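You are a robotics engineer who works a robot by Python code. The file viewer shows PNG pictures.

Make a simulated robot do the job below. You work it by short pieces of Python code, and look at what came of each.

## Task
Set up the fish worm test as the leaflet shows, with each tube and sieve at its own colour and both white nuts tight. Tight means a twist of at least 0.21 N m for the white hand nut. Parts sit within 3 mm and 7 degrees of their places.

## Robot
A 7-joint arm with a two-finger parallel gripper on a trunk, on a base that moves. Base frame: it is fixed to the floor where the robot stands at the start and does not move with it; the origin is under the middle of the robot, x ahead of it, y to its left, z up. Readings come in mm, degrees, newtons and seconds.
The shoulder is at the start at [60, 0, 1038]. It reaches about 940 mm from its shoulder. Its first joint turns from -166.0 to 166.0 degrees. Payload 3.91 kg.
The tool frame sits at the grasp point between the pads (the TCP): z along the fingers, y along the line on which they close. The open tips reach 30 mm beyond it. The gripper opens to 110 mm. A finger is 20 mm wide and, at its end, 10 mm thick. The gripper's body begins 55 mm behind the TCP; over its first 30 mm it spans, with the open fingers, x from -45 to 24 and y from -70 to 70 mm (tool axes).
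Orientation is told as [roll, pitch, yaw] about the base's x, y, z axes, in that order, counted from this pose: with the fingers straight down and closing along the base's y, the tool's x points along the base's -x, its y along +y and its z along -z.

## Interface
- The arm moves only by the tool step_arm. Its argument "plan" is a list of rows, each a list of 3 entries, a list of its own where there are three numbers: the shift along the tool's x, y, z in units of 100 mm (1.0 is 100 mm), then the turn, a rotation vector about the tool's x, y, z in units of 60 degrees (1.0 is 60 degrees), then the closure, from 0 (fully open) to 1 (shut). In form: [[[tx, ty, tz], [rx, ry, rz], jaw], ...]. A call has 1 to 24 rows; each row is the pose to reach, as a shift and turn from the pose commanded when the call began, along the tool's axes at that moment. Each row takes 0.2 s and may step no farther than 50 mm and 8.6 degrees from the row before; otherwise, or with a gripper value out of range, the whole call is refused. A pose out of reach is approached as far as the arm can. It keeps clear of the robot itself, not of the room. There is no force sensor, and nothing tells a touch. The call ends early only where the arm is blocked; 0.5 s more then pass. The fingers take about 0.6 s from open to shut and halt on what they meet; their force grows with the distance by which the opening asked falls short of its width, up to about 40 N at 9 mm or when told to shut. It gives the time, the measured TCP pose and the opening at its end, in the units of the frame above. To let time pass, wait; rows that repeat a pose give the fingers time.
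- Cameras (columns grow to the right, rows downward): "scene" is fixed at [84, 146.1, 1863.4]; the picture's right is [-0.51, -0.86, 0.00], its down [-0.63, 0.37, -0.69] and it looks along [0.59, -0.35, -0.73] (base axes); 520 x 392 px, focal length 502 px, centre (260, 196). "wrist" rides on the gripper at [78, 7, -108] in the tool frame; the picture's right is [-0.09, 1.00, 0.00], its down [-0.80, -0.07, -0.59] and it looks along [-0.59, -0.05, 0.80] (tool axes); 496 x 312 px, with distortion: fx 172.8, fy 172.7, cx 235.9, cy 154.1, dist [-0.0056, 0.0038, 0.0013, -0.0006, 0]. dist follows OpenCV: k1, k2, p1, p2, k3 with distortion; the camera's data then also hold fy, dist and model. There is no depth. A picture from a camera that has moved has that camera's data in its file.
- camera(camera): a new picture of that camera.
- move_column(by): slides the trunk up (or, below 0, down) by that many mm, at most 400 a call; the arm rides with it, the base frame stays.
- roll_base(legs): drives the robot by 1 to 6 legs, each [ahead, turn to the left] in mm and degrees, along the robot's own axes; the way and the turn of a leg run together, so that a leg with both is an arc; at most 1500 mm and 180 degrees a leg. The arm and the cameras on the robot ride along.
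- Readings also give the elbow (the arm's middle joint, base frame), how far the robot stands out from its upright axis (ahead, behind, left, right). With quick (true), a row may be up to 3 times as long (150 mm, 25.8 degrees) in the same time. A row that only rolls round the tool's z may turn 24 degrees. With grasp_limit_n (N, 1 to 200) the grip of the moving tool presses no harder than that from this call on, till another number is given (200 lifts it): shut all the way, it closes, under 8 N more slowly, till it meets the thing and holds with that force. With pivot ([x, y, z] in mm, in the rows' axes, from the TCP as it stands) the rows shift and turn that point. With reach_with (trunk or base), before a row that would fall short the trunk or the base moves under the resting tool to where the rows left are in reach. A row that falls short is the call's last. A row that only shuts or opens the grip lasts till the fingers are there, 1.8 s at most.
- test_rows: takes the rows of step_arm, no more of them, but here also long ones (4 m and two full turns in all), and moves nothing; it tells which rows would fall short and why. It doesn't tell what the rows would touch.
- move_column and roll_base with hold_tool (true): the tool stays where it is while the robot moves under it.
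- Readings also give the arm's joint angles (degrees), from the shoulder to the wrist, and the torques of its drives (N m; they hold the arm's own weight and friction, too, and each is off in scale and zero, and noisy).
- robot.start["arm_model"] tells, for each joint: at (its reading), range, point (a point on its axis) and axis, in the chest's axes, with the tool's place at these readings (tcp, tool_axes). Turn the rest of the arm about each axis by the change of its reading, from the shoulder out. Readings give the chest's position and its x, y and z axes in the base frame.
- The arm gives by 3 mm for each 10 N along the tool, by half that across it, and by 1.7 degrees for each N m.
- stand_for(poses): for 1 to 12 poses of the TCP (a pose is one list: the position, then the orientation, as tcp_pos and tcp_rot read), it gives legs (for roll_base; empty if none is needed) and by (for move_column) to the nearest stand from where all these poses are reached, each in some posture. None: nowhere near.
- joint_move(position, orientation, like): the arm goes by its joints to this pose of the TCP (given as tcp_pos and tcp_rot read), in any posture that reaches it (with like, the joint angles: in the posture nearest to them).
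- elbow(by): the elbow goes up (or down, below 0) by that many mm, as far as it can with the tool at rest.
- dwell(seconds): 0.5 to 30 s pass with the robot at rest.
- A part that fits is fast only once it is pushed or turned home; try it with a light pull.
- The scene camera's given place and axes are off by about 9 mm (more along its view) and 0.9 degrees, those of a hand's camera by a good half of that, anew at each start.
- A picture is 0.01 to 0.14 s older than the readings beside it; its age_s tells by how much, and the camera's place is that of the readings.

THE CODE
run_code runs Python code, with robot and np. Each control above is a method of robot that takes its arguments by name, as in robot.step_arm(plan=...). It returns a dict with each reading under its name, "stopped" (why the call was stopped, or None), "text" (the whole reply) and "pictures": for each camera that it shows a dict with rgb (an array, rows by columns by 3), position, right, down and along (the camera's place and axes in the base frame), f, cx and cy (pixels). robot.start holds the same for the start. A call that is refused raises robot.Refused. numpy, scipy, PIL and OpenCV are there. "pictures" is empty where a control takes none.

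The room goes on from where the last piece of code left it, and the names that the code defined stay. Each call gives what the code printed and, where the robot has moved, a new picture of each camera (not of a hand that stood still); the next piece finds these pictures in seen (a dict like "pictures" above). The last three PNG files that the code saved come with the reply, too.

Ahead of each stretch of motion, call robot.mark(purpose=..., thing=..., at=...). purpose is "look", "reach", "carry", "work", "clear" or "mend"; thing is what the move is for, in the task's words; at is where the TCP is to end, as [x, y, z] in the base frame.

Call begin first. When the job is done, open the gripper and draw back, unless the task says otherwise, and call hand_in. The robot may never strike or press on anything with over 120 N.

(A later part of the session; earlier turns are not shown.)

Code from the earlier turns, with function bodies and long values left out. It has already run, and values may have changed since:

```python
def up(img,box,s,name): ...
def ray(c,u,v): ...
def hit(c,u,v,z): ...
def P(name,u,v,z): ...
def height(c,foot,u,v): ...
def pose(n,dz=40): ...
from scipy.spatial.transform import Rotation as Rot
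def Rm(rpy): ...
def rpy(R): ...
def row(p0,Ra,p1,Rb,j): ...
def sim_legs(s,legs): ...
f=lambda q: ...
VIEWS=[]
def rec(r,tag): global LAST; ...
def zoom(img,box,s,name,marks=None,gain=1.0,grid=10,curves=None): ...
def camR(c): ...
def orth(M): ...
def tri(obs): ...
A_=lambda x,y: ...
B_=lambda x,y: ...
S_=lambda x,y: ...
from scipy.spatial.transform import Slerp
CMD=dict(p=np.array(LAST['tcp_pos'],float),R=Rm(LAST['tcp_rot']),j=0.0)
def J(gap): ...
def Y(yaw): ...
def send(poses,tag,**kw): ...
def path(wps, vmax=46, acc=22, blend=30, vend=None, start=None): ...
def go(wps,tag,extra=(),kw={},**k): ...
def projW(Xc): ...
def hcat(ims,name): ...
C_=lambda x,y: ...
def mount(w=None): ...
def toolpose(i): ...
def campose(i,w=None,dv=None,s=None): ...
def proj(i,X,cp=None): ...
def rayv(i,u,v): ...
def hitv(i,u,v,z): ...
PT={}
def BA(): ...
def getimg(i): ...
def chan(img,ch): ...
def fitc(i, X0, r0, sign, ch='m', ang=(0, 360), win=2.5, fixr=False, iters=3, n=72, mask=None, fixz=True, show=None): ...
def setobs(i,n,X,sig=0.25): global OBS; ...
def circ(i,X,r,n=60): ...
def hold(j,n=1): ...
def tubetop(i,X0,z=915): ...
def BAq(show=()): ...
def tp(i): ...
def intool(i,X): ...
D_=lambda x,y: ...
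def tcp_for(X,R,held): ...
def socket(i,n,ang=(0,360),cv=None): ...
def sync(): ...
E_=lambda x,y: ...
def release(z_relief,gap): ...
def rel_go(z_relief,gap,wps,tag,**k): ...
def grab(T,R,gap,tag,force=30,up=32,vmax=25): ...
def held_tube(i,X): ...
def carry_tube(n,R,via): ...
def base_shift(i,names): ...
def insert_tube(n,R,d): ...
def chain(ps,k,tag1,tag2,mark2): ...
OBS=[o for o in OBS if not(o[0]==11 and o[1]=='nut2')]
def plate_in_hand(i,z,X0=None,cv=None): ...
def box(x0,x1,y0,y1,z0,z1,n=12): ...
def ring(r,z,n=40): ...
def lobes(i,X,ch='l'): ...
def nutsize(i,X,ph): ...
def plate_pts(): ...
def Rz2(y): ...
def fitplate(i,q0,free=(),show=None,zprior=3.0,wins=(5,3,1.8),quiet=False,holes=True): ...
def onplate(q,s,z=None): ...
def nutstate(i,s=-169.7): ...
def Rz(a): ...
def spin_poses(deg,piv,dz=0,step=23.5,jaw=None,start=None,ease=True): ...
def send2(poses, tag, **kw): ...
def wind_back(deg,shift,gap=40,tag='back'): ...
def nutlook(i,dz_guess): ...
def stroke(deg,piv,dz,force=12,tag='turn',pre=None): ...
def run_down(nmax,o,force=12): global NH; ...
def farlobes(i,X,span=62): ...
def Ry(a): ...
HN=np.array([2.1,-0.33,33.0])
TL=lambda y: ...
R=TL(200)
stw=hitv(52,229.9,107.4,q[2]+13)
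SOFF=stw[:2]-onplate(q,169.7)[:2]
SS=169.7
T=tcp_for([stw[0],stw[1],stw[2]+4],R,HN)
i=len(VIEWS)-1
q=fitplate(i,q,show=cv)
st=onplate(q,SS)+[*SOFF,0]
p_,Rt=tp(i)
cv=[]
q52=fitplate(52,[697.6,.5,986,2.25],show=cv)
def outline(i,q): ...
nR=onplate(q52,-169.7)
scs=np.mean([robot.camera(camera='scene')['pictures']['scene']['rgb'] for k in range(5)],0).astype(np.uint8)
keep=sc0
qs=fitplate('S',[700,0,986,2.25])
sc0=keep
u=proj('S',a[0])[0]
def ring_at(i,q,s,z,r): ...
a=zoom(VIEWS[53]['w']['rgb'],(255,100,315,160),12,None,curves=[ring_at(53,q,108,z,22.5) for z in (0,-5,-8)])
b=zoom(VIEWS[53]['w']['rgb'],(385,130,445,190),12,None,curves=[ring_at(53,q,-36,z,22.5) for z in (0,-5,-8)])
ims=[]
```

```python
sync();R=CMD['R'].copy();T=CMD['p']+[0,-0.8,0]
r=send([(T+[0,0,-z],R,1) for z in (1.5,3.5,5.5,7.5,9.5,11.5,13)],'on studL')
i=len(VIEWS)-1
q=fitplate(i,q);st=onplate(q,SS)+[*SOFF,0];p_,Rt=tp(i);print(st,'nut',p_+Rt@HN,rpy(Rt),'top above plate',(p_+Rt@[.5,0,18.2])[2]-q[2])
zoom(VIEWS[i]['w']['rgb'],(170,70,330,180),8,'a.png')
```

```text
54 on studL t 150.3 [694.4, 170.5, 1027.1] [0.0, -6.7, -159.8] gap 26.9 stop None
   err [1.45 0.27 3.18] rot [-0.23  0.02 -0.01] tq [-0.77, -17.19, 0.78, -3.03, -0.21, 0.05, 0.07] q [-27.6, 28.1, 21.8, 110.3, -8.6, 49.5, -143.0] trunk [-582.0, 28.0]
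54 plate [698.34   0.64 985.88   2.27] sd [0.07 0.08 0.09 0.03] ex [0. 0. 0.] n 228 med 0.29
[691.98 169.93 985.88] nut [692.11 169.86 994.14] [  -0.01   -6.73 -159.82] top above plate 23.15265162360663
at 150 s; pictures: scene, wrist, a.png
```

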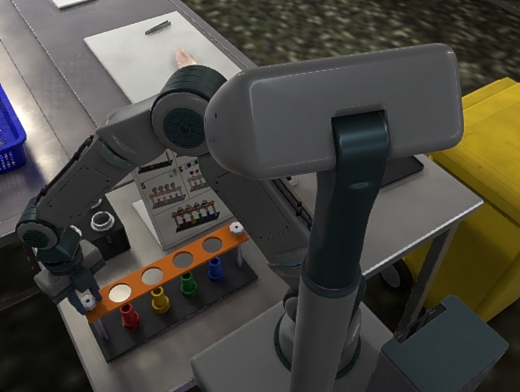

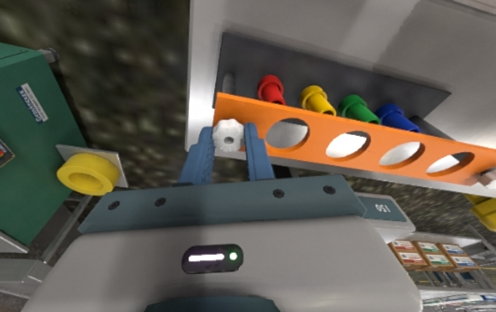

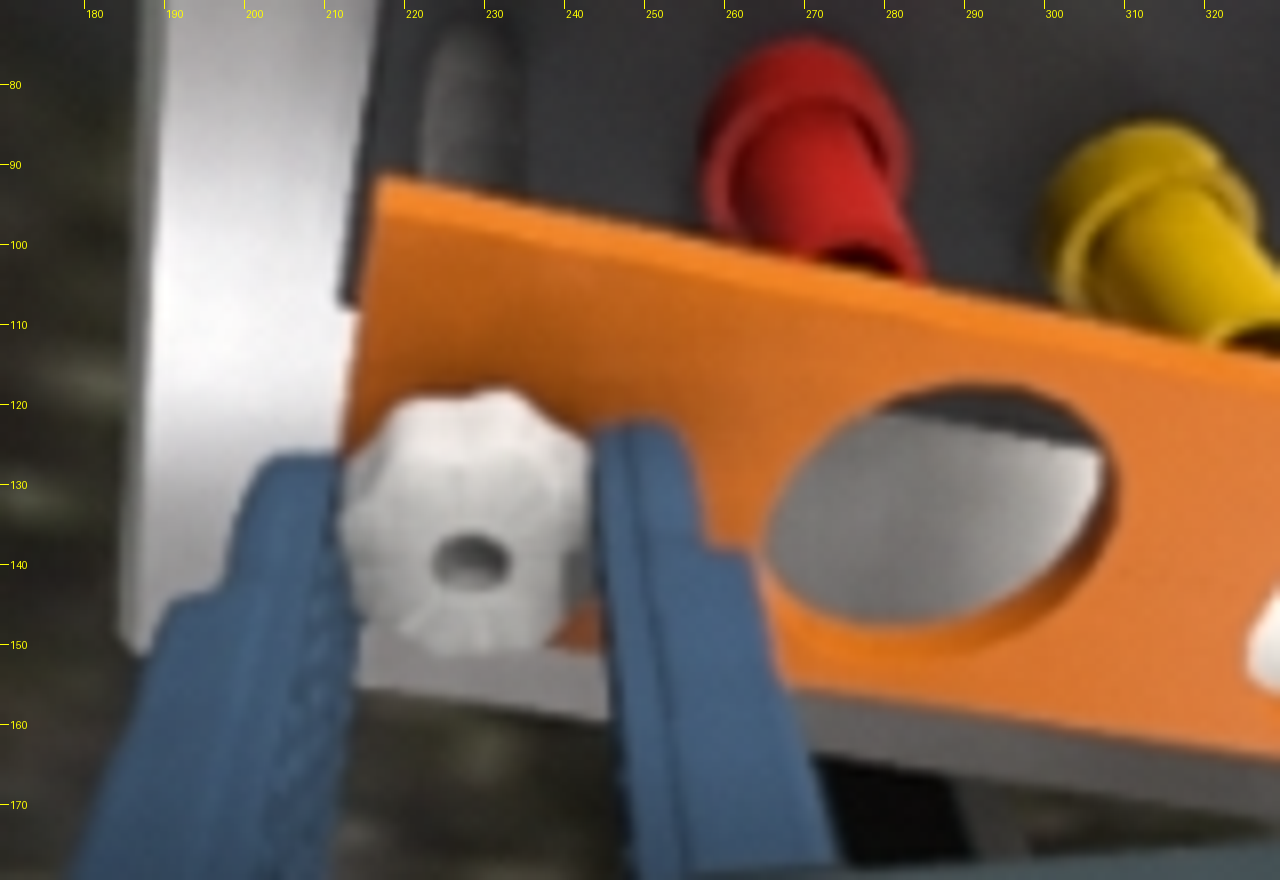

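```python
top=p_+Rt@[.5,-0.33,18.2];nb=p_+Rt@HN
dlt=np.array([nb[0],nb[1],top[2]+17.3])-p_      # wanted change of the real pose
robot.mark(purpose='work',thing='second white nut',at=[692,170,1025])
p0=CMD['p']+[0.5,0,2.0];T=p0+dlt+[0,0,0]
Rv=Rot.from_rotvec(Rot.from_matrix(Y(200.2)@Rt.T).as_rotvec()).as_matrix()@CMD['R']
sl=Slerp([0,1],Rot.from_matrix([CMD['R'],Rv]))
ps=[(p0,CMD['R'],1.0),(p0,CMD['R'],J(40))]+[(p0+(T-p0)*t,sl(t).as_matrix(),J(40)) for t in (.5,1)]
r=send2(ps,'upright')
NH=23.0;q33=q.copy()
o=nutlook(len(VIEWS)-1,NH);print(farlobes(len(VIEWS)-1,o[2],45))
zoom(VIEWS[-1]['w']['rgb'],(170,70,330,180),8,'a.png',curves=[circ(len(VIEWS)-1,o[2],4.2,20)])
```

```text
55 upright t 151.8 [691.8, 169.1, 1025.7] [-0.1, -0.1, -159.8] gap 40.1 stop None
   err [ 0.14 -0.83  0.61] rot [-0.17  0.18 -0.05] tq [-0.56, -24.01, 1.45, -5.84, -0.05, 0.0, 0.06] q7 -139.0 [360.0, -80.0]
plate [698.98   0.11 986.18   2.3 ] TCP above plate 39.77 stud [ 0.71 -1.48 39.77] hole [ 0.9  -0.97 16.77] (4.21, 36, 0.04) lobes-yaw 4.9
(np.float64(0.9), np.float64(0.49), np.float64(43.6))
at 152 s; pictures: scene, wrist, a.png
```

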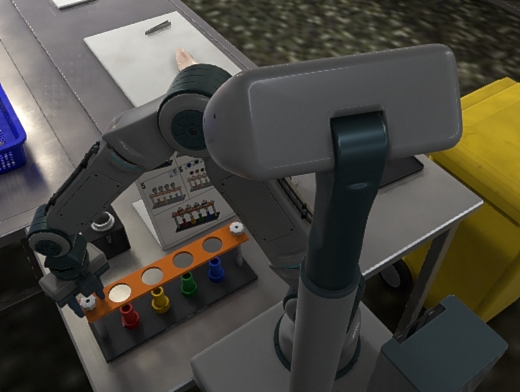

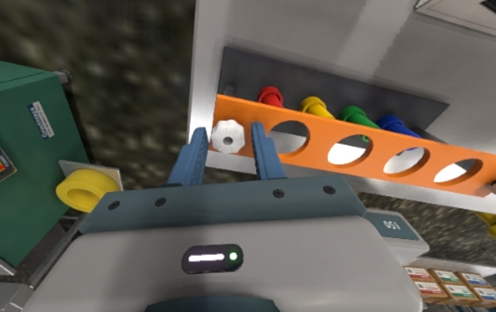

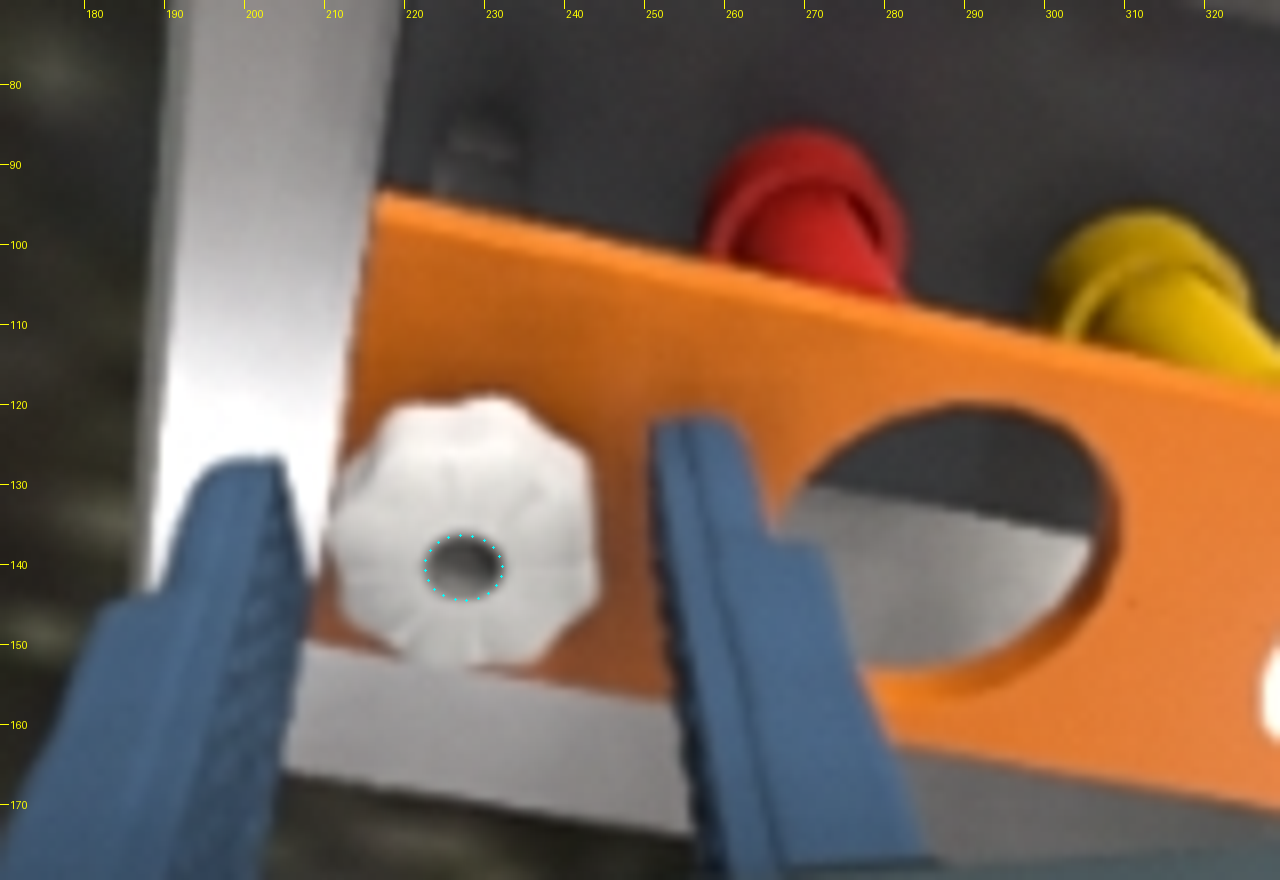

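```python
h=np.array([o[0][0],o[0][1]+0.15,0]);p0=CMD['p']+CMD['R']@h*0.85
ps=[(p0,CMD['R'],CMD['j']),(p0,CMD['R'],1.0),(p0+[0,0,-1],CMD['R'],1.0)];ps+=spin_poses(300,np.zeros(3),dz=-1.0,start=ps[-1])
r=send2(ps,'turnL1',grasp_limit_n=16);NH-=1.05
o=nutlook(len(VIEWS)-1,NH)
r=wind_back(315,[0,0,0.9]);o=nutlook(len(VIEWS)-1,NH);print(farlobes(len(VIEWS)-1,o[2],45))
zoom(VIEWS[-1]['w']['rgb'],(170,70,330,180),8,'a.png',curves=[circ(len(VIEWS)-1,o[2],4.2,20)])
```

```text
56 turnL1 t 156.1 [694.2, 168.5, 1023.8] [0.1, -0.1, -100.3] gap 27.2 stop None
   err [ 2.06 -2.35  0.71] rot [-0.34 -0.02 -0.55] tq [-2.02, -21.29, -2.02, -5.23, 0.51, 0.13, 0.06] q7 119.3 [80.0, -360.0]
plate [695.99  -0.96 985.46   1.05] TCP above plate 38.58 stud [ 0.03 -0.41 38.58] hole [ 0.12 -0.28 16.63] (4.14, 36, 0.06) lobes-yaw 7.1
57 back t 160.1 [694.7, 168.9, 1023.7] [-0.1, -0.1, -144.8] gap 40.4 stop None
   err [ 2.56 -1.95 -0.29] rot [-0.2   0.2  -0.05] tq [-0.94, -24.36, 1.53, -5.92, -0.1, -0.09, -0.03] q7 -151.8 [360.0, -60.0]
plate [698.31  -0.08 986.04   2.17] TCP above plate 37.82 stud [-1.13 -1.68 37.83] hole [-0.55 -1.13 15.87] (4.2, 36, 0.05) lobes-yaw 1.4
(np.float64(0.7), np.float64(0.58), np.float64(13.4))
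at 160 s; pictures: scene, wrist, a.png
```

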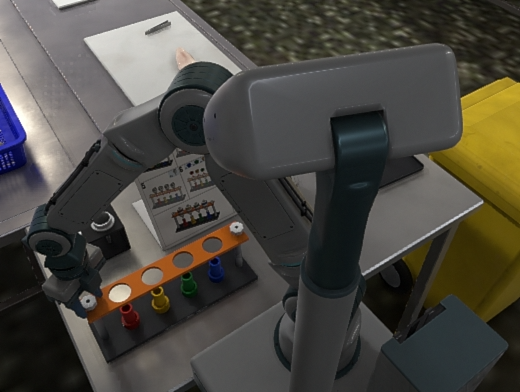

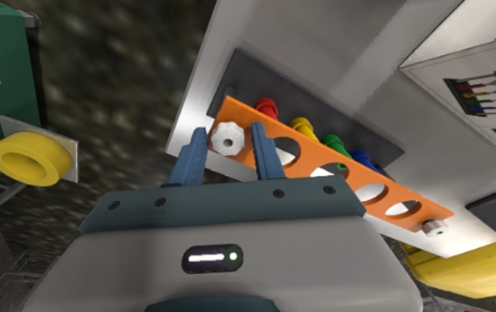

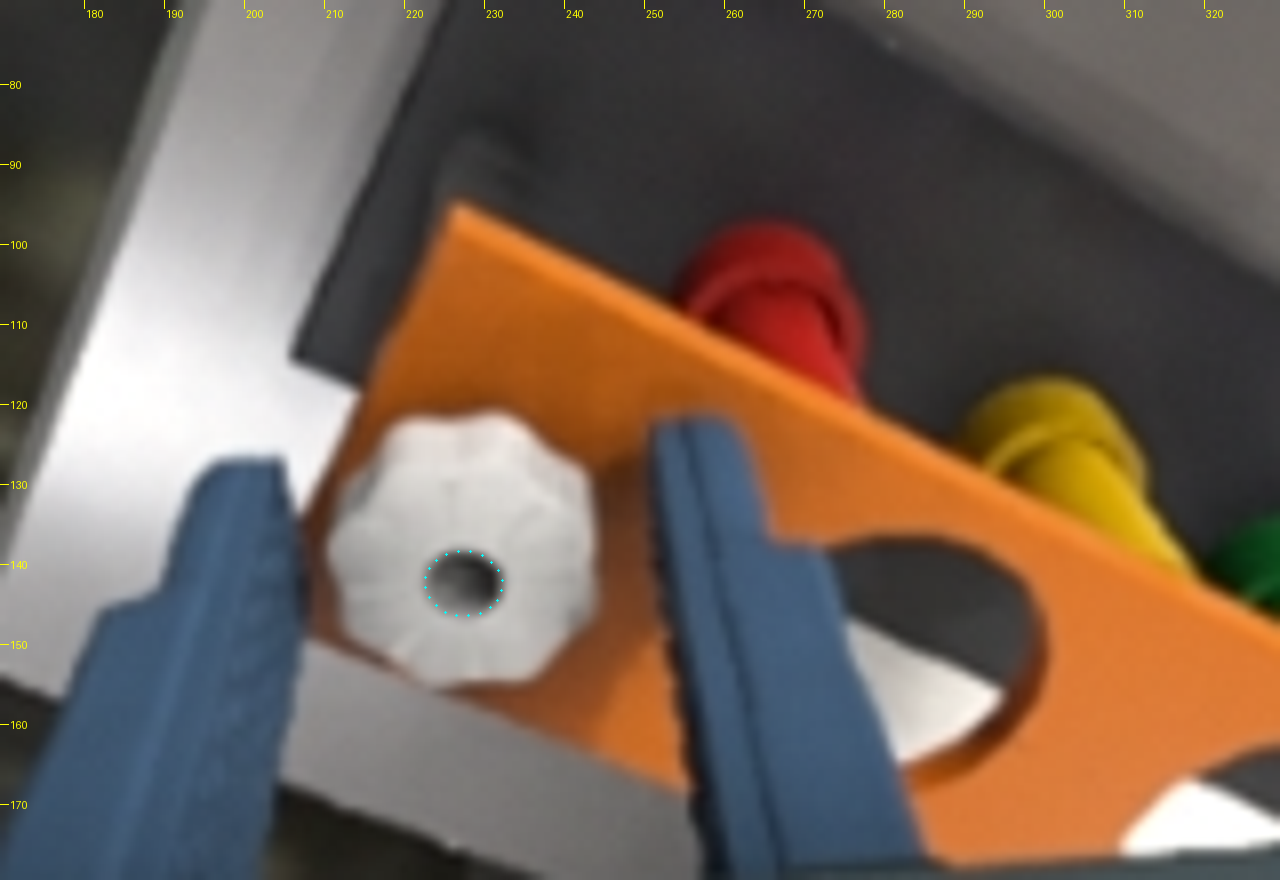

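```python
o,seated=run_down(3,o,force=16)
print(farlobes(len(VIEWS)-1,o[2],45))
zoom(VIEWS[-1]['w']['rgb'],(170,70,330,180),8,'a.png',curves=[circ(len(VIEWS)-1,o[2],4.2,20)])
```

```text
58 turn t 164.5 [693.6, 168.9, 1022.2] [0.1, -0.1, -100.4] gap 27.3 stop None
   err [ 2.27 -2.33 -0.79] rot [-0.34 -0.02 -0.65] tq [-1.95, -22.83, -3.05, -6.43, 0.38, -0.06, 0.09] q7 119.5 [80.0, -360.0]
plate [697.32   0.43 986.17   1.7 ] TCP above plate 36.25 stud [ 0.81 -0.8  36.25] hole [ 0.58 -0.18 15.4 ] (4.08, 36, 0.03) lobes-yaw 8.6
59 back t 168.4 [691.6, 169.2, 1023.3] [-0.1, -0.4, -144.6] gap 40.4 stop None
   err [ 0.27 -2.03 -0.29] rot [-0.38  0.44  0.15] tq [-0.79, -22.92, 1.71, -6.02, -0.02, -0.03, 0.02] q7 -151.5 [360.0, -60.0]
plate [699.2   -0.37 985.29   2.51] TCP above plate 38.15 stud [ 0.21  0.28 38.14] hole [ 0.56  0.87 17.29] (4.17, 36, 0.06) lobes-yaw 2.4
60 turn t 172.8 [692.7, 169.0, 1020.8] [0.0, -0.1, -100.0] gap 27.4 stop None
   err [ 0.53 -1.83 -1.79] rot [-0.32  0.07 -0.25] tq [-1.2, -21.85, -3.53, -6.22, 0.19, -0.05, 0.08] q7 119.3 [80.0, -360.0]
plate [698.16   0.52 985.68   1.84] TCP above plate 35.78 stud [ 0.97 -0.78 35.78] hole [ 0.82 -0.22 16.03] (4.09, 36, 0.06) lobes-yaw 7.7
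61 back t 176.7 [692.3, 170.9, 1022.3] [0.0, 0.0, -144.6] gap 39.9 stop None
   err [ 0.13  0.07 -0.89] rot [-0.23  0.06  0.15] tq [-0.46, -23.51, 1.14, -6.24, -0.12, -0.06, -0.03] q7 -151.6 [360.0, -60.0]
plate [698.45   0.01 985.     2.48] TCP above plate 38.03 stud [-1.08  0.24 38.03] hole [-0.62  0.86 18.28] (4.16, 36, 0.04) lobes-yaw 0.3
62 turn t 181.1 [693.5, 169.4, 1022.9] [0.0, 0.0, -100.0] gap 27.3 stop None
   err [ 1.27 -0.48  0.71] rot [-0.23  0.06 -0.25] tq [-1.23, -21.69, -3.66, -6.01, 0.08, -0.01, 0.05] q7 118.9 [80.0, -360.0]
plate [696.5   -1.43 985.94   1.  ] TCP above plate 37.04 stud [-0.31 -0.21 37.04] hole [-0.13 -0.37 18.39] (4.11, 36, 0.05) lobes-yaw 4.4
63 back t 185.0 [693.3, 169.6, 1022.8] [0.1, -0.2, -144.6] gap 40.4 stop None
   err [ 1.07 -0.28  0.01] rot [-0.42  0.16  0.15] tq [-1.18, -23.07, 1.49, -6.32, -0.03, 0.04, 0.08] q7 -151.6 [360.0, -60.0]
plate [698.86   1.06 986.11   2.43] TCP above plate 37.03 stud [-0.05 -1.75 37.02] hole [ 0.49 -0.98 18.37] (4.18, 36, 0.07) lobes-yaw -0.5
(np.float64(-2.0), np.float64(0.49), np.float64(10.9))
at 185 s; pictures: scene, wrist, a.png
```

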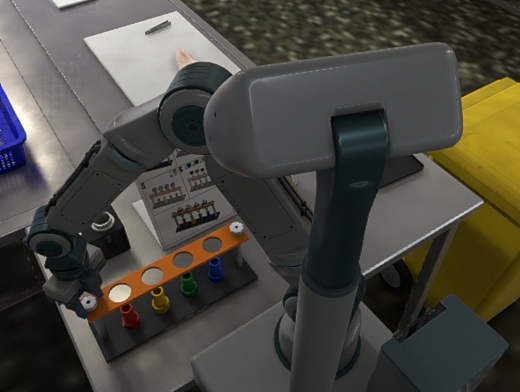

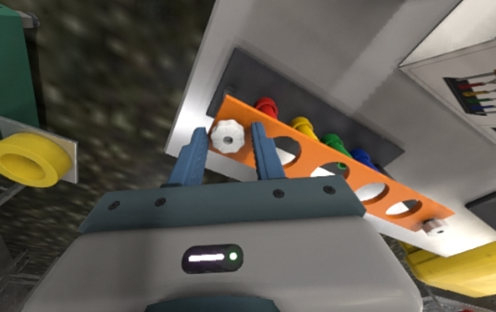

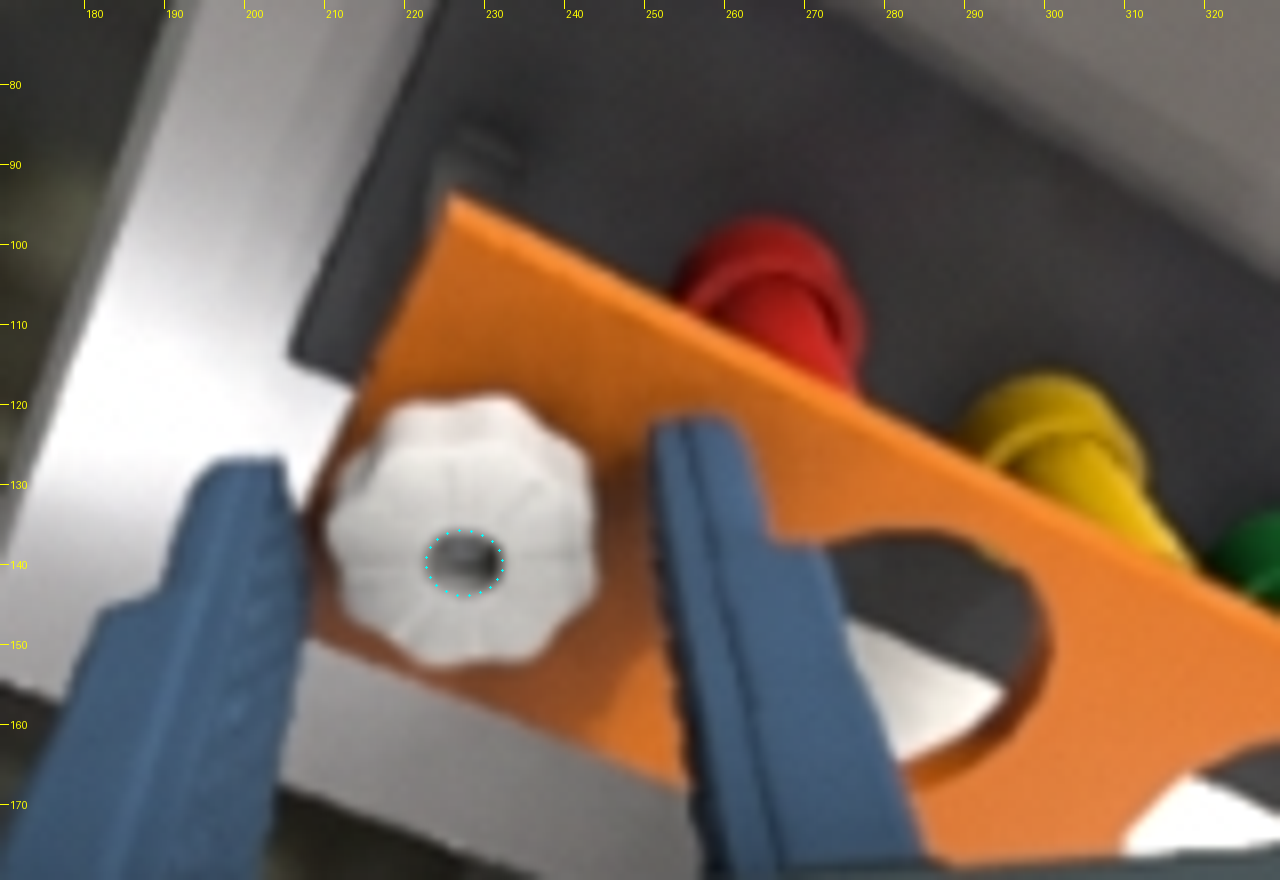

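```python
h=np.array([o[0][0],o[0][1]+0.15,0]);p0=CMD['p']+CMD['R']@h*0.7
tot=0
for k in range(8):
    ps=[(p0,CMD['R'],CMD['j']),(p0,CMD['R'],1.0)] if k==0 else []
    ps+=spin_poses(39,np.zeros(3),dz=-0.12,step=20,ease=False,start=ps[-1] if ps else None)
    r=send2(ps,'feel',grasp_limit_n=17);tot+=39
    if r['stopped'] or r['joint torques'][6]>0.17 or r['finger_gap']>27.8: print('seat at',tot);break
o=nutlook(len(VIEWS)-1,17.8);print(farlobes(len(VIEWS)-1,o[2],45))
zoom(VIEWS[-1]['w']['rgb'],(170,70,330,180),8,'a.png',curves=[circ(len(VIEWS)-1,o[2],4.2,20)])
```

```text
64 feel t 186.9 [692.8, 171.5, 1023.3] [0.1, -0.1, 175.8] gap 27.0 stop None
   err [0.62 0.95 0.63] rot [-0.32  0.16 -0.45] tq [-0.84, -23.71, 0.5, -6.15, -0.12, -0.1, 0.05] q7 -117.0 [350.0, -100.0]
65 feel t 187.7 [693.1, 172.0, 1023.2] [0.0, -0.2, 137.2] gap 27.0 stop None
   err [0.92 1.45 0.65] rot [-0.09  0.2  -0.05] tq [-0.25, -23.05, -0.7, -4.91, -0.23, 0.59, 0.06] q7 -84.5 [310.0, -140.0]
66 feel t 188.5 [694.1, 170.9, 1022.0] [0.0, -0.3, 97.9] gap 27.0 stop None
   err [ 1.92  0.35 -0.43] rot [ 0.07  0.1  -0.35] tq [-0.74, -22.92, -0.75, -3.83, -0.17, 0.94, 0.05] q7 -49.7 [270.0, -180.0]
67 feel t 189.3 [694.4, 170.4, 1022.1] [0.0, -0.1, 58.9] gap 27.0 stop None
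   err [ 2.22 -0.15 -0.21] rot [-0.14  0.01 -0.35] tq [-0.84, -22.86, -1.32, -4.46, -0.27, 0.45, 0.04] q7 -16.3 [240.0, -220.0]
68 feel t 190.1 [693.8, 170.3, 1022.4] [0.0, -0.2, 20.0] gap 27.0 stop None
   err [ 1.62 -0.25  0.21] rot [-0.16 -0.13 -0.25] tq [-1.42, -23.62, -0.95, -4.41, 0.08, 0.62, 0.14] q7 17.8 [200.0, -260.0]
69 feel t 191.0 [692.1, 170.8, 1021.8] [0.0, 0.3, -18.9] gap 29.0 stop None
   err [-0.08  0.25 -0.27] rot [-0.13  0.34 -0.15] tq [-0.25, -22.57, -2.58, -6.17, -0.07, 0.04, 0.4] q7 50.4 [160.0, -300.0]
seat at 234
plate [701.44   0.71 985.87   2.42] TCP above plate 36.3 stud [-1.97  0.18 36.29] hole [-2.07 -0.28 18.49] (4.18, 36, 0.07) lobes-yaw 14.8
(np.float64(16.5), np.float64(0.63), np.float64(20.2))
at 191 s; pictures: scene, wrist, a.png
```

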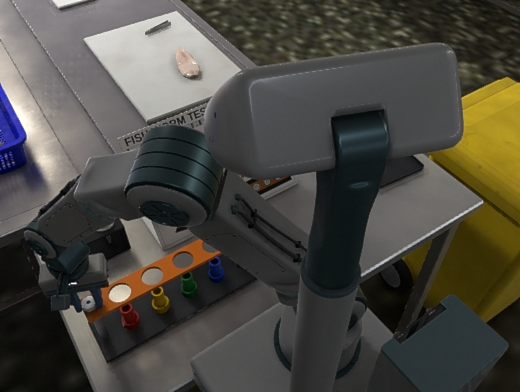

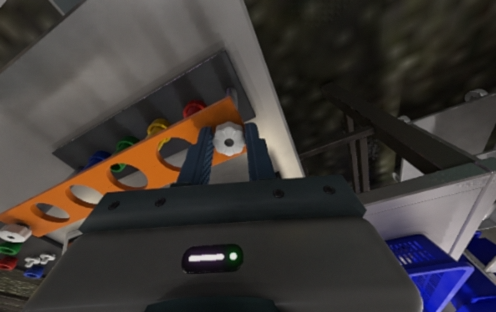

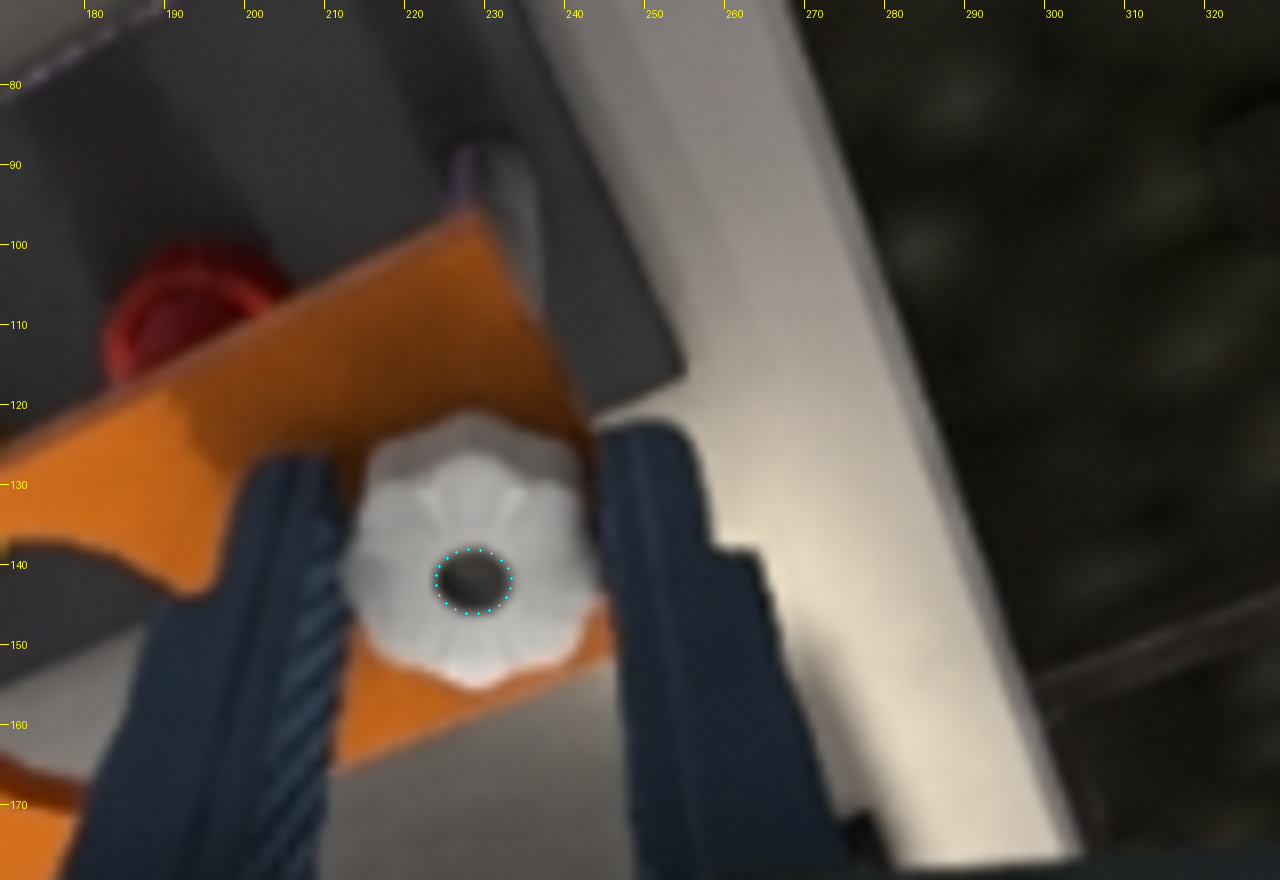

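```python
a=zoom(VIEWS[22]['w']['rgb'],(330,140,460,260),6,None,gain=1.3,marks=[proj(22,PT[n])[0]-.5 for n in('f1','f2','f3','f4')])
b=zoom(VIEWS[27]['w']['rgb'],(366,0,496,120),6,None,gain=1.3,marks=[proj(27,PT[n])[0]-.5 for n in('f1','f2','f3','f4')])
hcat([a,b],'a.png')
zoom(sc0,(35,180,135,280),12,'b.png',gain=1.3,marks=[proj('S',PT[n])[0]-.5 for n in('f1','f2','f3','f4')],curves=[circ('S',PT['f1'],22),circ('S',PT['f4']-[0,0,14],28)])
im=zoom(VIEWS[30]['w']['rgb'],(285,50,420,220),7,None,gain=1.5,grid=0);im.rotate(90,expand=True).save('c.png')
```

```text
at 191 s; pictures: a.png, b.png, c.png
```

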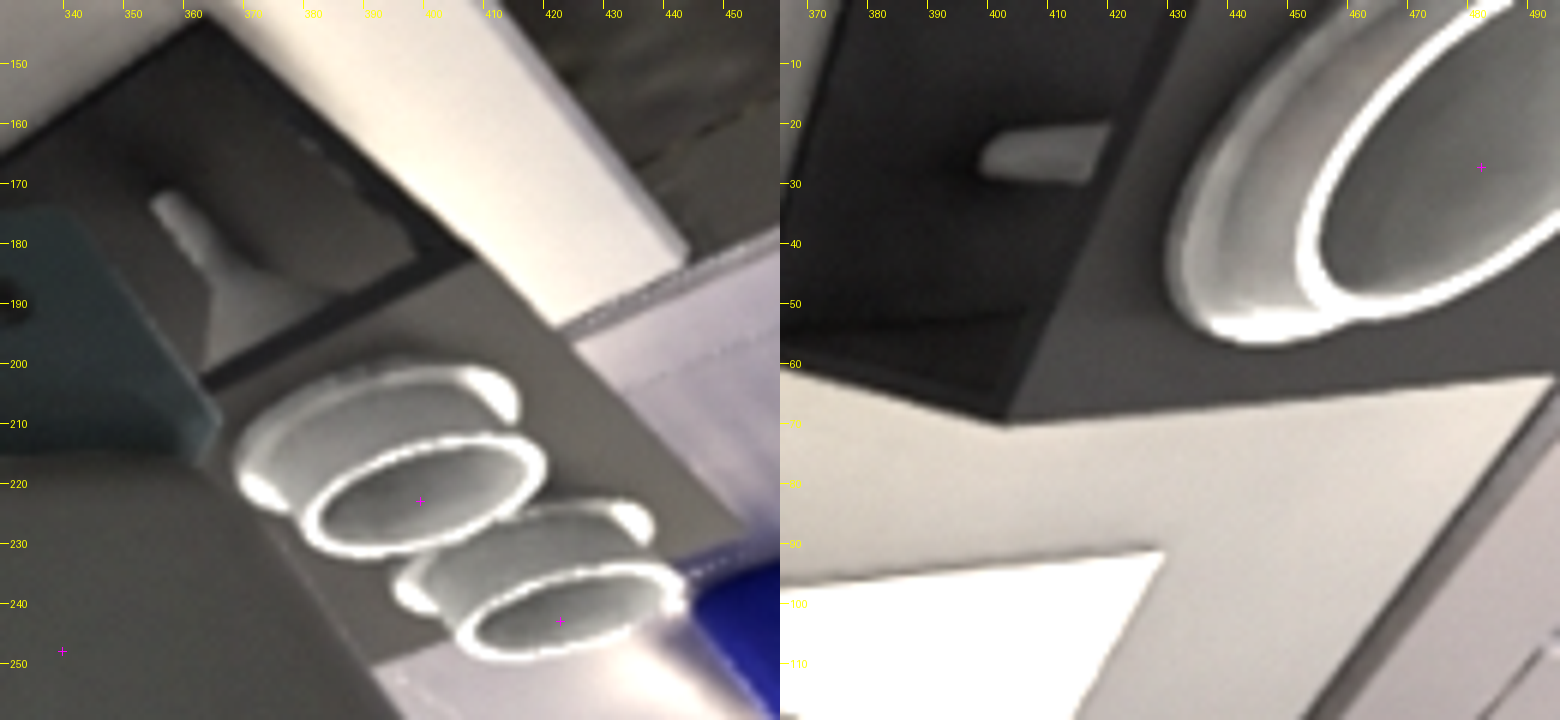

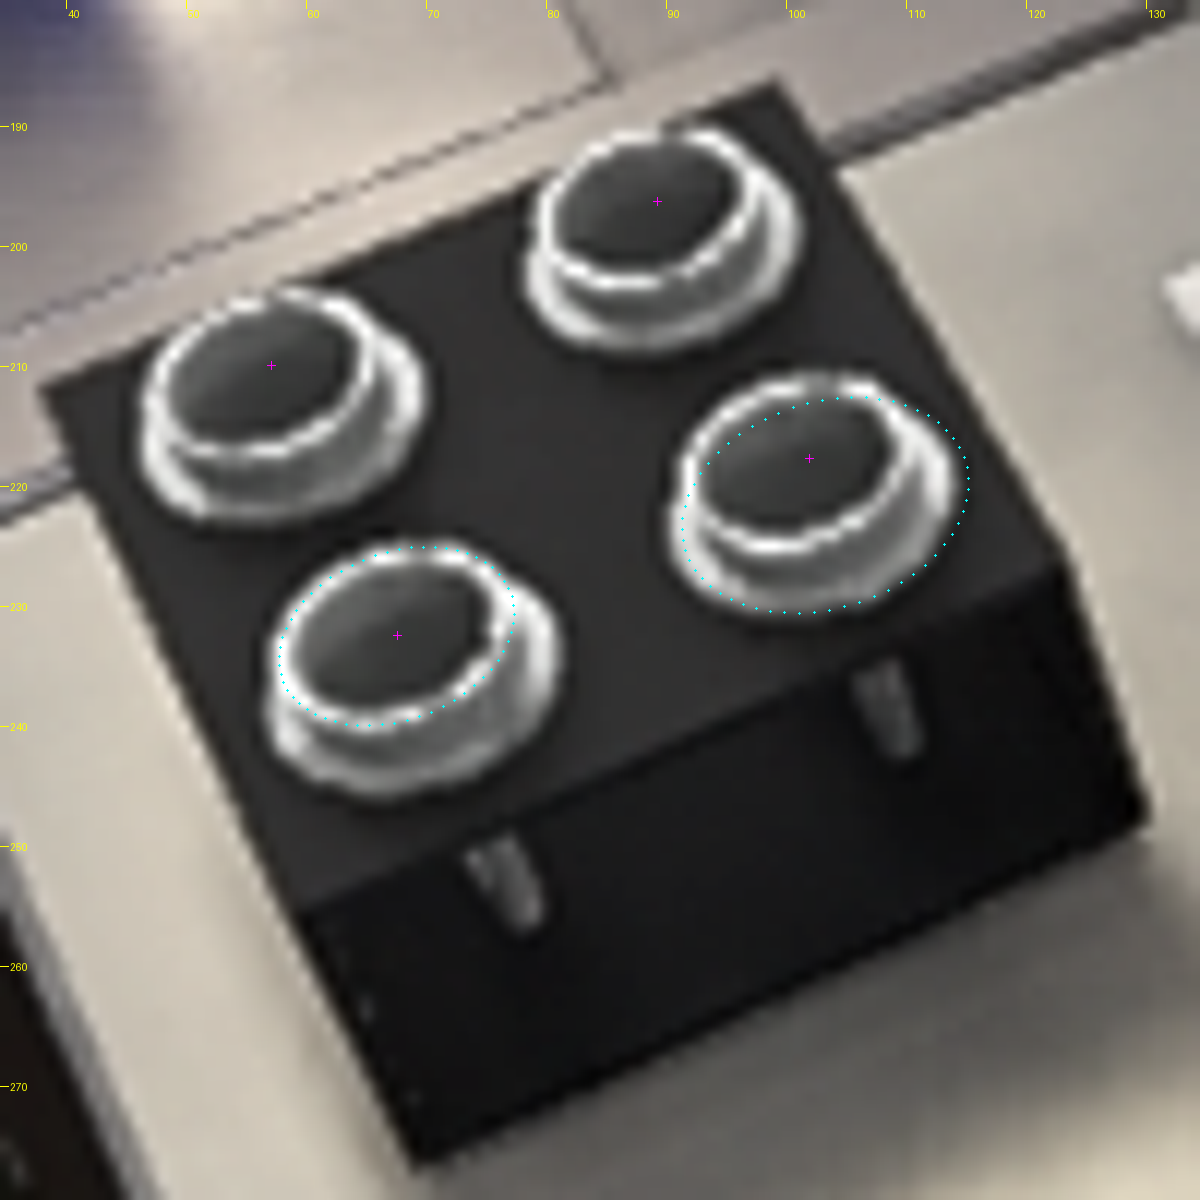

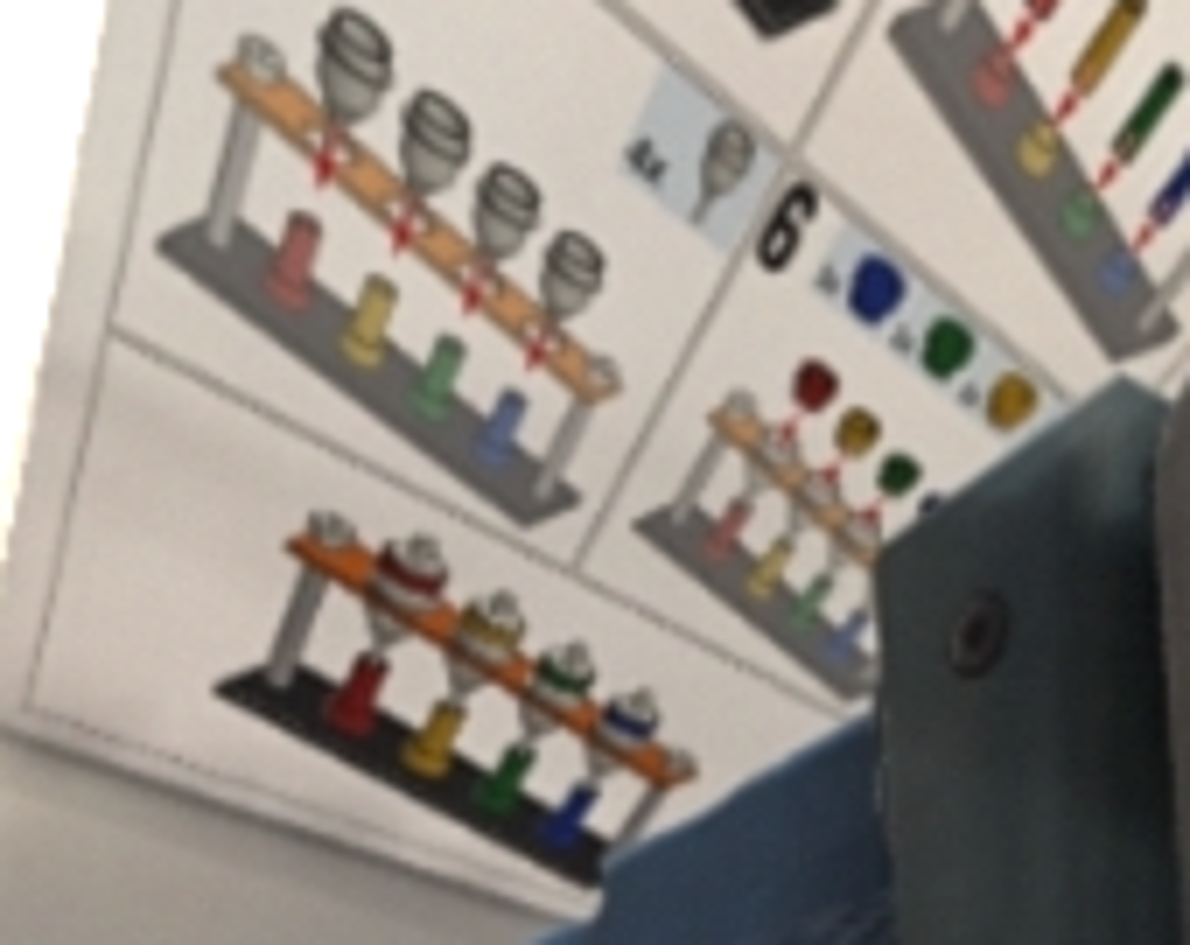

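```python
print(hitv('S',492/3,748/3,849),hitv('S',397/3,607/3,849))
robot.mark(purpose='clear',thing='second white nut',at=[693,171,1055])
st=(CMD['p'].copy(),CMD['R'],J(42))
T=np.array([*PT['f4'][:2],1012])
ps=[st]+path([(CMD['p']+[0,0,35],),([800,125,1060],Y(-8),J(60)),(T+[-8,3,15],Y(0),J(60)),(T,Y(0),J(60))],start=st,blend=20,vend=8)
robot.mark(purpose='reach',thing='funnel',at=[float(T[0]),float(T[1]),972])
r=send(ps,'hover f4')
i=len(VIEWS)-1
zoom(VIEWS[i]['w']['rgb'],(160,70,350,195),8,'a.png',curves=[circ(i,PT[n],22) for n in('f1','f2','f3','f4')])
```

```text
[853.77 -36.82 849.  ] [1045.67  -28.5   849.  ]
70 hover f4 t 193.7 [936.7, 64.8, 1009.9] [-0.4, 0.1, -0.3] gap 59.6 stop None
   err [ 1.28 -4.37 -2.1 ] rot [-0.4  0.1 -0.3] tq [-0.93, -32.92, -2.54, -6.54, -0.07, -0.05, 0.0] q [-37.9, 44.2, -26.5, 85.6, 21.7, 55.6, 9.5] trunk [-582.0, 28.0]
at 194 s; pictures: scene, wrist, a.png
```

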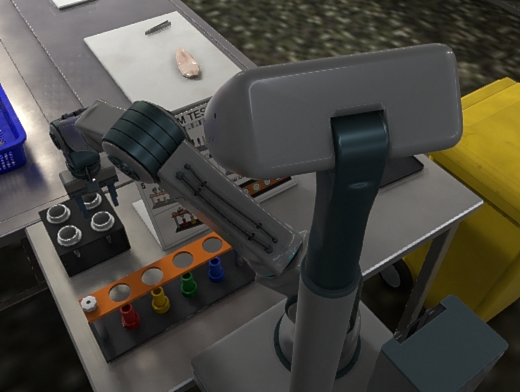

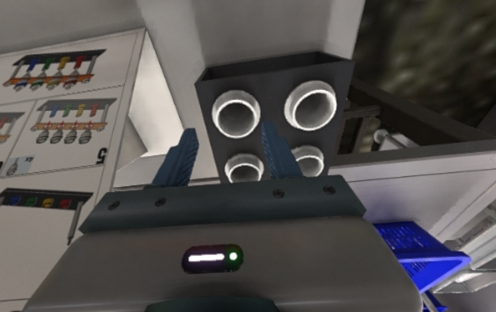

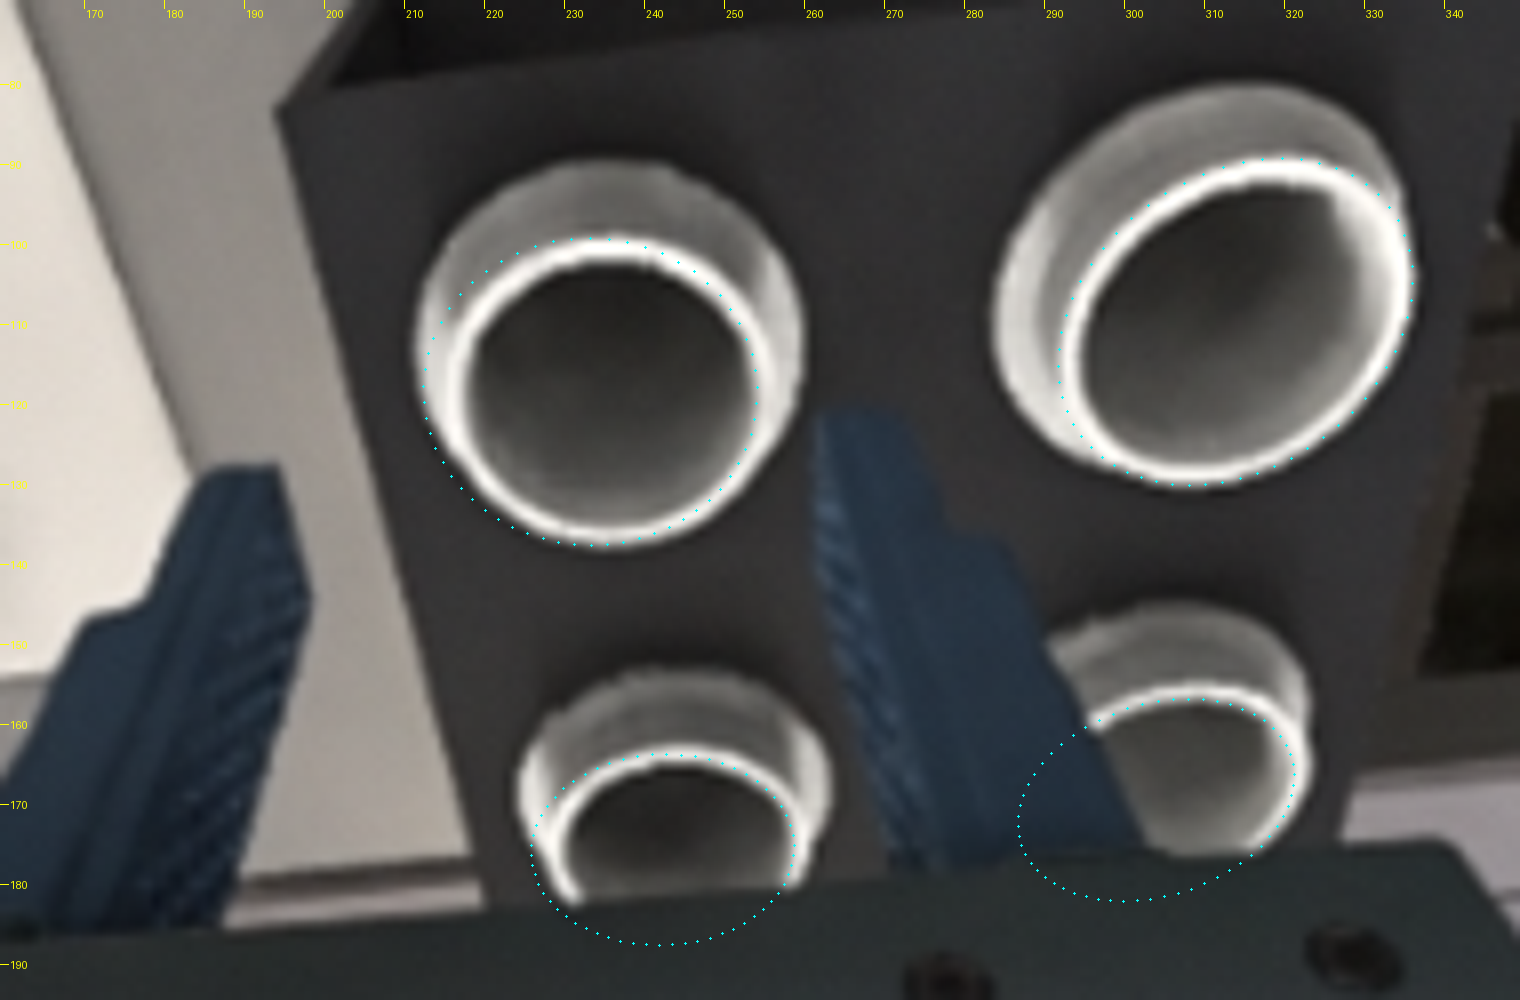

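```python
def rim(i,X,ang=(0,360),cv=None,win=3.5,fixr=False,pr=True):
    a=fitc(i,X,19,+1,ch='l',ang=ang,show=cv,win=win,fixr=fixr)
    if pr: print(a)
    return a[0]
cv=[]
for n,ang in (('f4',(0,360)),('f1',(0,360)),('f3',(85,265)),('f2',(40,195))):
    setobs(70,n,rim(70,PT[n]+[0,1.5,0],ang,cv,fixr=n in('f3','f2')),.3 if n in('f4','f1') else .6)
for k in (22,23):
    for n in('f1','f2'): setobs(k,n,rim(k,PT[n],win=4),.5)
for n in('f1','f2','f3','f4'): setobs('S',n,rim('S',PT[n],win=4),.4)
OBS=[o for o in OBS if not(o[0]==1 and o[1] in('f1','f2','f3','f4'))]
for n in('f1','f2','f4'): setobs(1,n,rim(1,PT[n],win=5),.6)
setobs(27,'f4',rim(27,PT['f4'],ang=(170,300),fixr=True),.8)
BAq(('f1','f2','f3','f4','kb','kr','tg'))
X=rim(70,PT['f4'])
print(fitc(70,X,21.5,-1,ch='l',ang=(130,230),fixr=True,win=1.5)[0]-X,fitc(70,X,21.5,-1,ch='l',ang=[(130,230),(-40,40)],win=1.5))
for z in (932,934,936,938,940,942): print(z,fitc(70,[*X[:2],z],26.5,-1,ch='l',ang=(80,280),win=2.5))
for z in (932,934,936,938,940,942): print(z,fitc(70,[*PT['f1'][:2],z],26.5,-1,ch='l',ang=(130,320),win=2.5),PT['f1'])
zoom(VIEWS[70]['w']['rgb'],(200,70,345,145),10,'a.png',curves=[circ(70,PT[n]-[0,0,z],r_) for n in('f1','f4') for z,r_ in((0,21.5),(15,21.5),(15,26.5))])
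```

```text
(array([935.62,  71.7 , 953.35]), 19.14, 72, 0.08)
(array([934.02, 152.13, 953.37]), 19.16, 72, 0.1)
(array([1017.93,   75.02,  953.31]), 19.0, 36, 0.1)
(array([1013.21,  154.76,  953.29]), 19.0, 29, 0.12)
(array([933.01, 152.76, 953.37]), 18.89, 72, 0.29)
(array([1013.2 ,  155.21,  953.29]), 18.98, 72, 0.37)
(array([933.35, 153.  , 953.37]), 19.07, 72, 0.28)
(array([1013.28,  155.58,  953.29]), 18.69, 72, 0.44)
(array([934.19, 152.77, 953.37]), 18.48, 72, 0.23)
(array([1014.21,  155.11,  953.29]), 18.55, 72, 0.2)
(array([1018.59,   74.81,  953.31]), 18.59, 72, 0.36)
(array([935.54,  71.66, 953.35]), 18.56, 72, 0.33)
(array([933.12, 151.14, 953.37]), 16.66, 72, 0.37)
(array([1013.36,  153.22,  953.29]), 17.02, 72, 0.56)
(array([934.94,  69.72, 953.35]), 16.52, 72, 0.31)
(array([933.69,  71.36, 953.35]), 19.0, 26, 0.08)
w [ 1.93  5.35 -2.29 -0.03  0.24  0.67] [0.33 0.25 0.49 0.08 0.06 0.04] 
s [-3.18  2.14 -1.75 -0.55  0.3   0.67] rms 0.43243857572259525
70 [-0.05 -0.04  0.07  0.   -0.   -0.  ]
f1 [934.39 152.58 952.62] [0.61 0.42 0.74]
f2 [1014.22  155.14  952.62] [1.06 0.51 0.76]
f3 [1018.57   74.85  952.6 ] [1.19 0.71 0.77]
f4 [935.82  71.52 952.57] [0.62 0.41 0.77]
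kb [ 704.76 -107.67  880.78] [0.3 0.3 0.6]
kr [696.46 107.65 880.82] [0.3  0.32 0.6 ]
tg [ 756.5  -645.23  914.01] [0.39 0.31 0.82]
finger [-0.23 -0.24  1.3   0.89 -0.26 -0.34 -0.4  -0.06  0.16  0.18 -0.    0.41]
[]
(array([935.93,  71.62, 952.57]), 19.24, 72, 0.08)
[-0.72  0.24  0.  ] (array([935.93,  71.75, 952.57]), 22.12, 36, 0.07)
932 (array([938.49,  71.4 , 932.  ]), 28.1, 40, 0.07)
934 (array([937.62,  71.48, 934.  ]), 27.81, 40, 0.07)
936 (array([936.75,  71.56, 936.  ]), 27.51, 40, 0.07)
938 (array([935.88,  71.64, 938.  ]), 27.21, 40, 0.07)
940 (array([935.02,  71.71, 940.  ]), 26.92, 40, 0.07)
942 (array([934.15,  71.79, 942.  ]), 26.62, 40, 0.07)
932 (array([937.08, 155.23, 932.  ]), 28.12, 38, 0.08) [934.39 152.58 952.62]
934 (array([936.23, 154.42, 934.  ]), 27.83, 38, 0.08) [934.39 152.58 952.62]
936 (array([935.38, 153.62, 936.  ]), 27.53, 38, 0.08) [934.39 152.58 952.62]
938 (array([934.53, 152.81, 938.  ]), 27.24, 38, 0.08) [934.39 152.58 952.62]
940 (array([933.67, 152.01, 940.  ]), 26.94, 38, 0.08) [934.39 152.58 952.62]
942 (array([932.83, 151.2 , 942.  ]), 26.65, 38, 0.07) [934.39 152.58 952.62]
at 194 s; pictures: a.png
```

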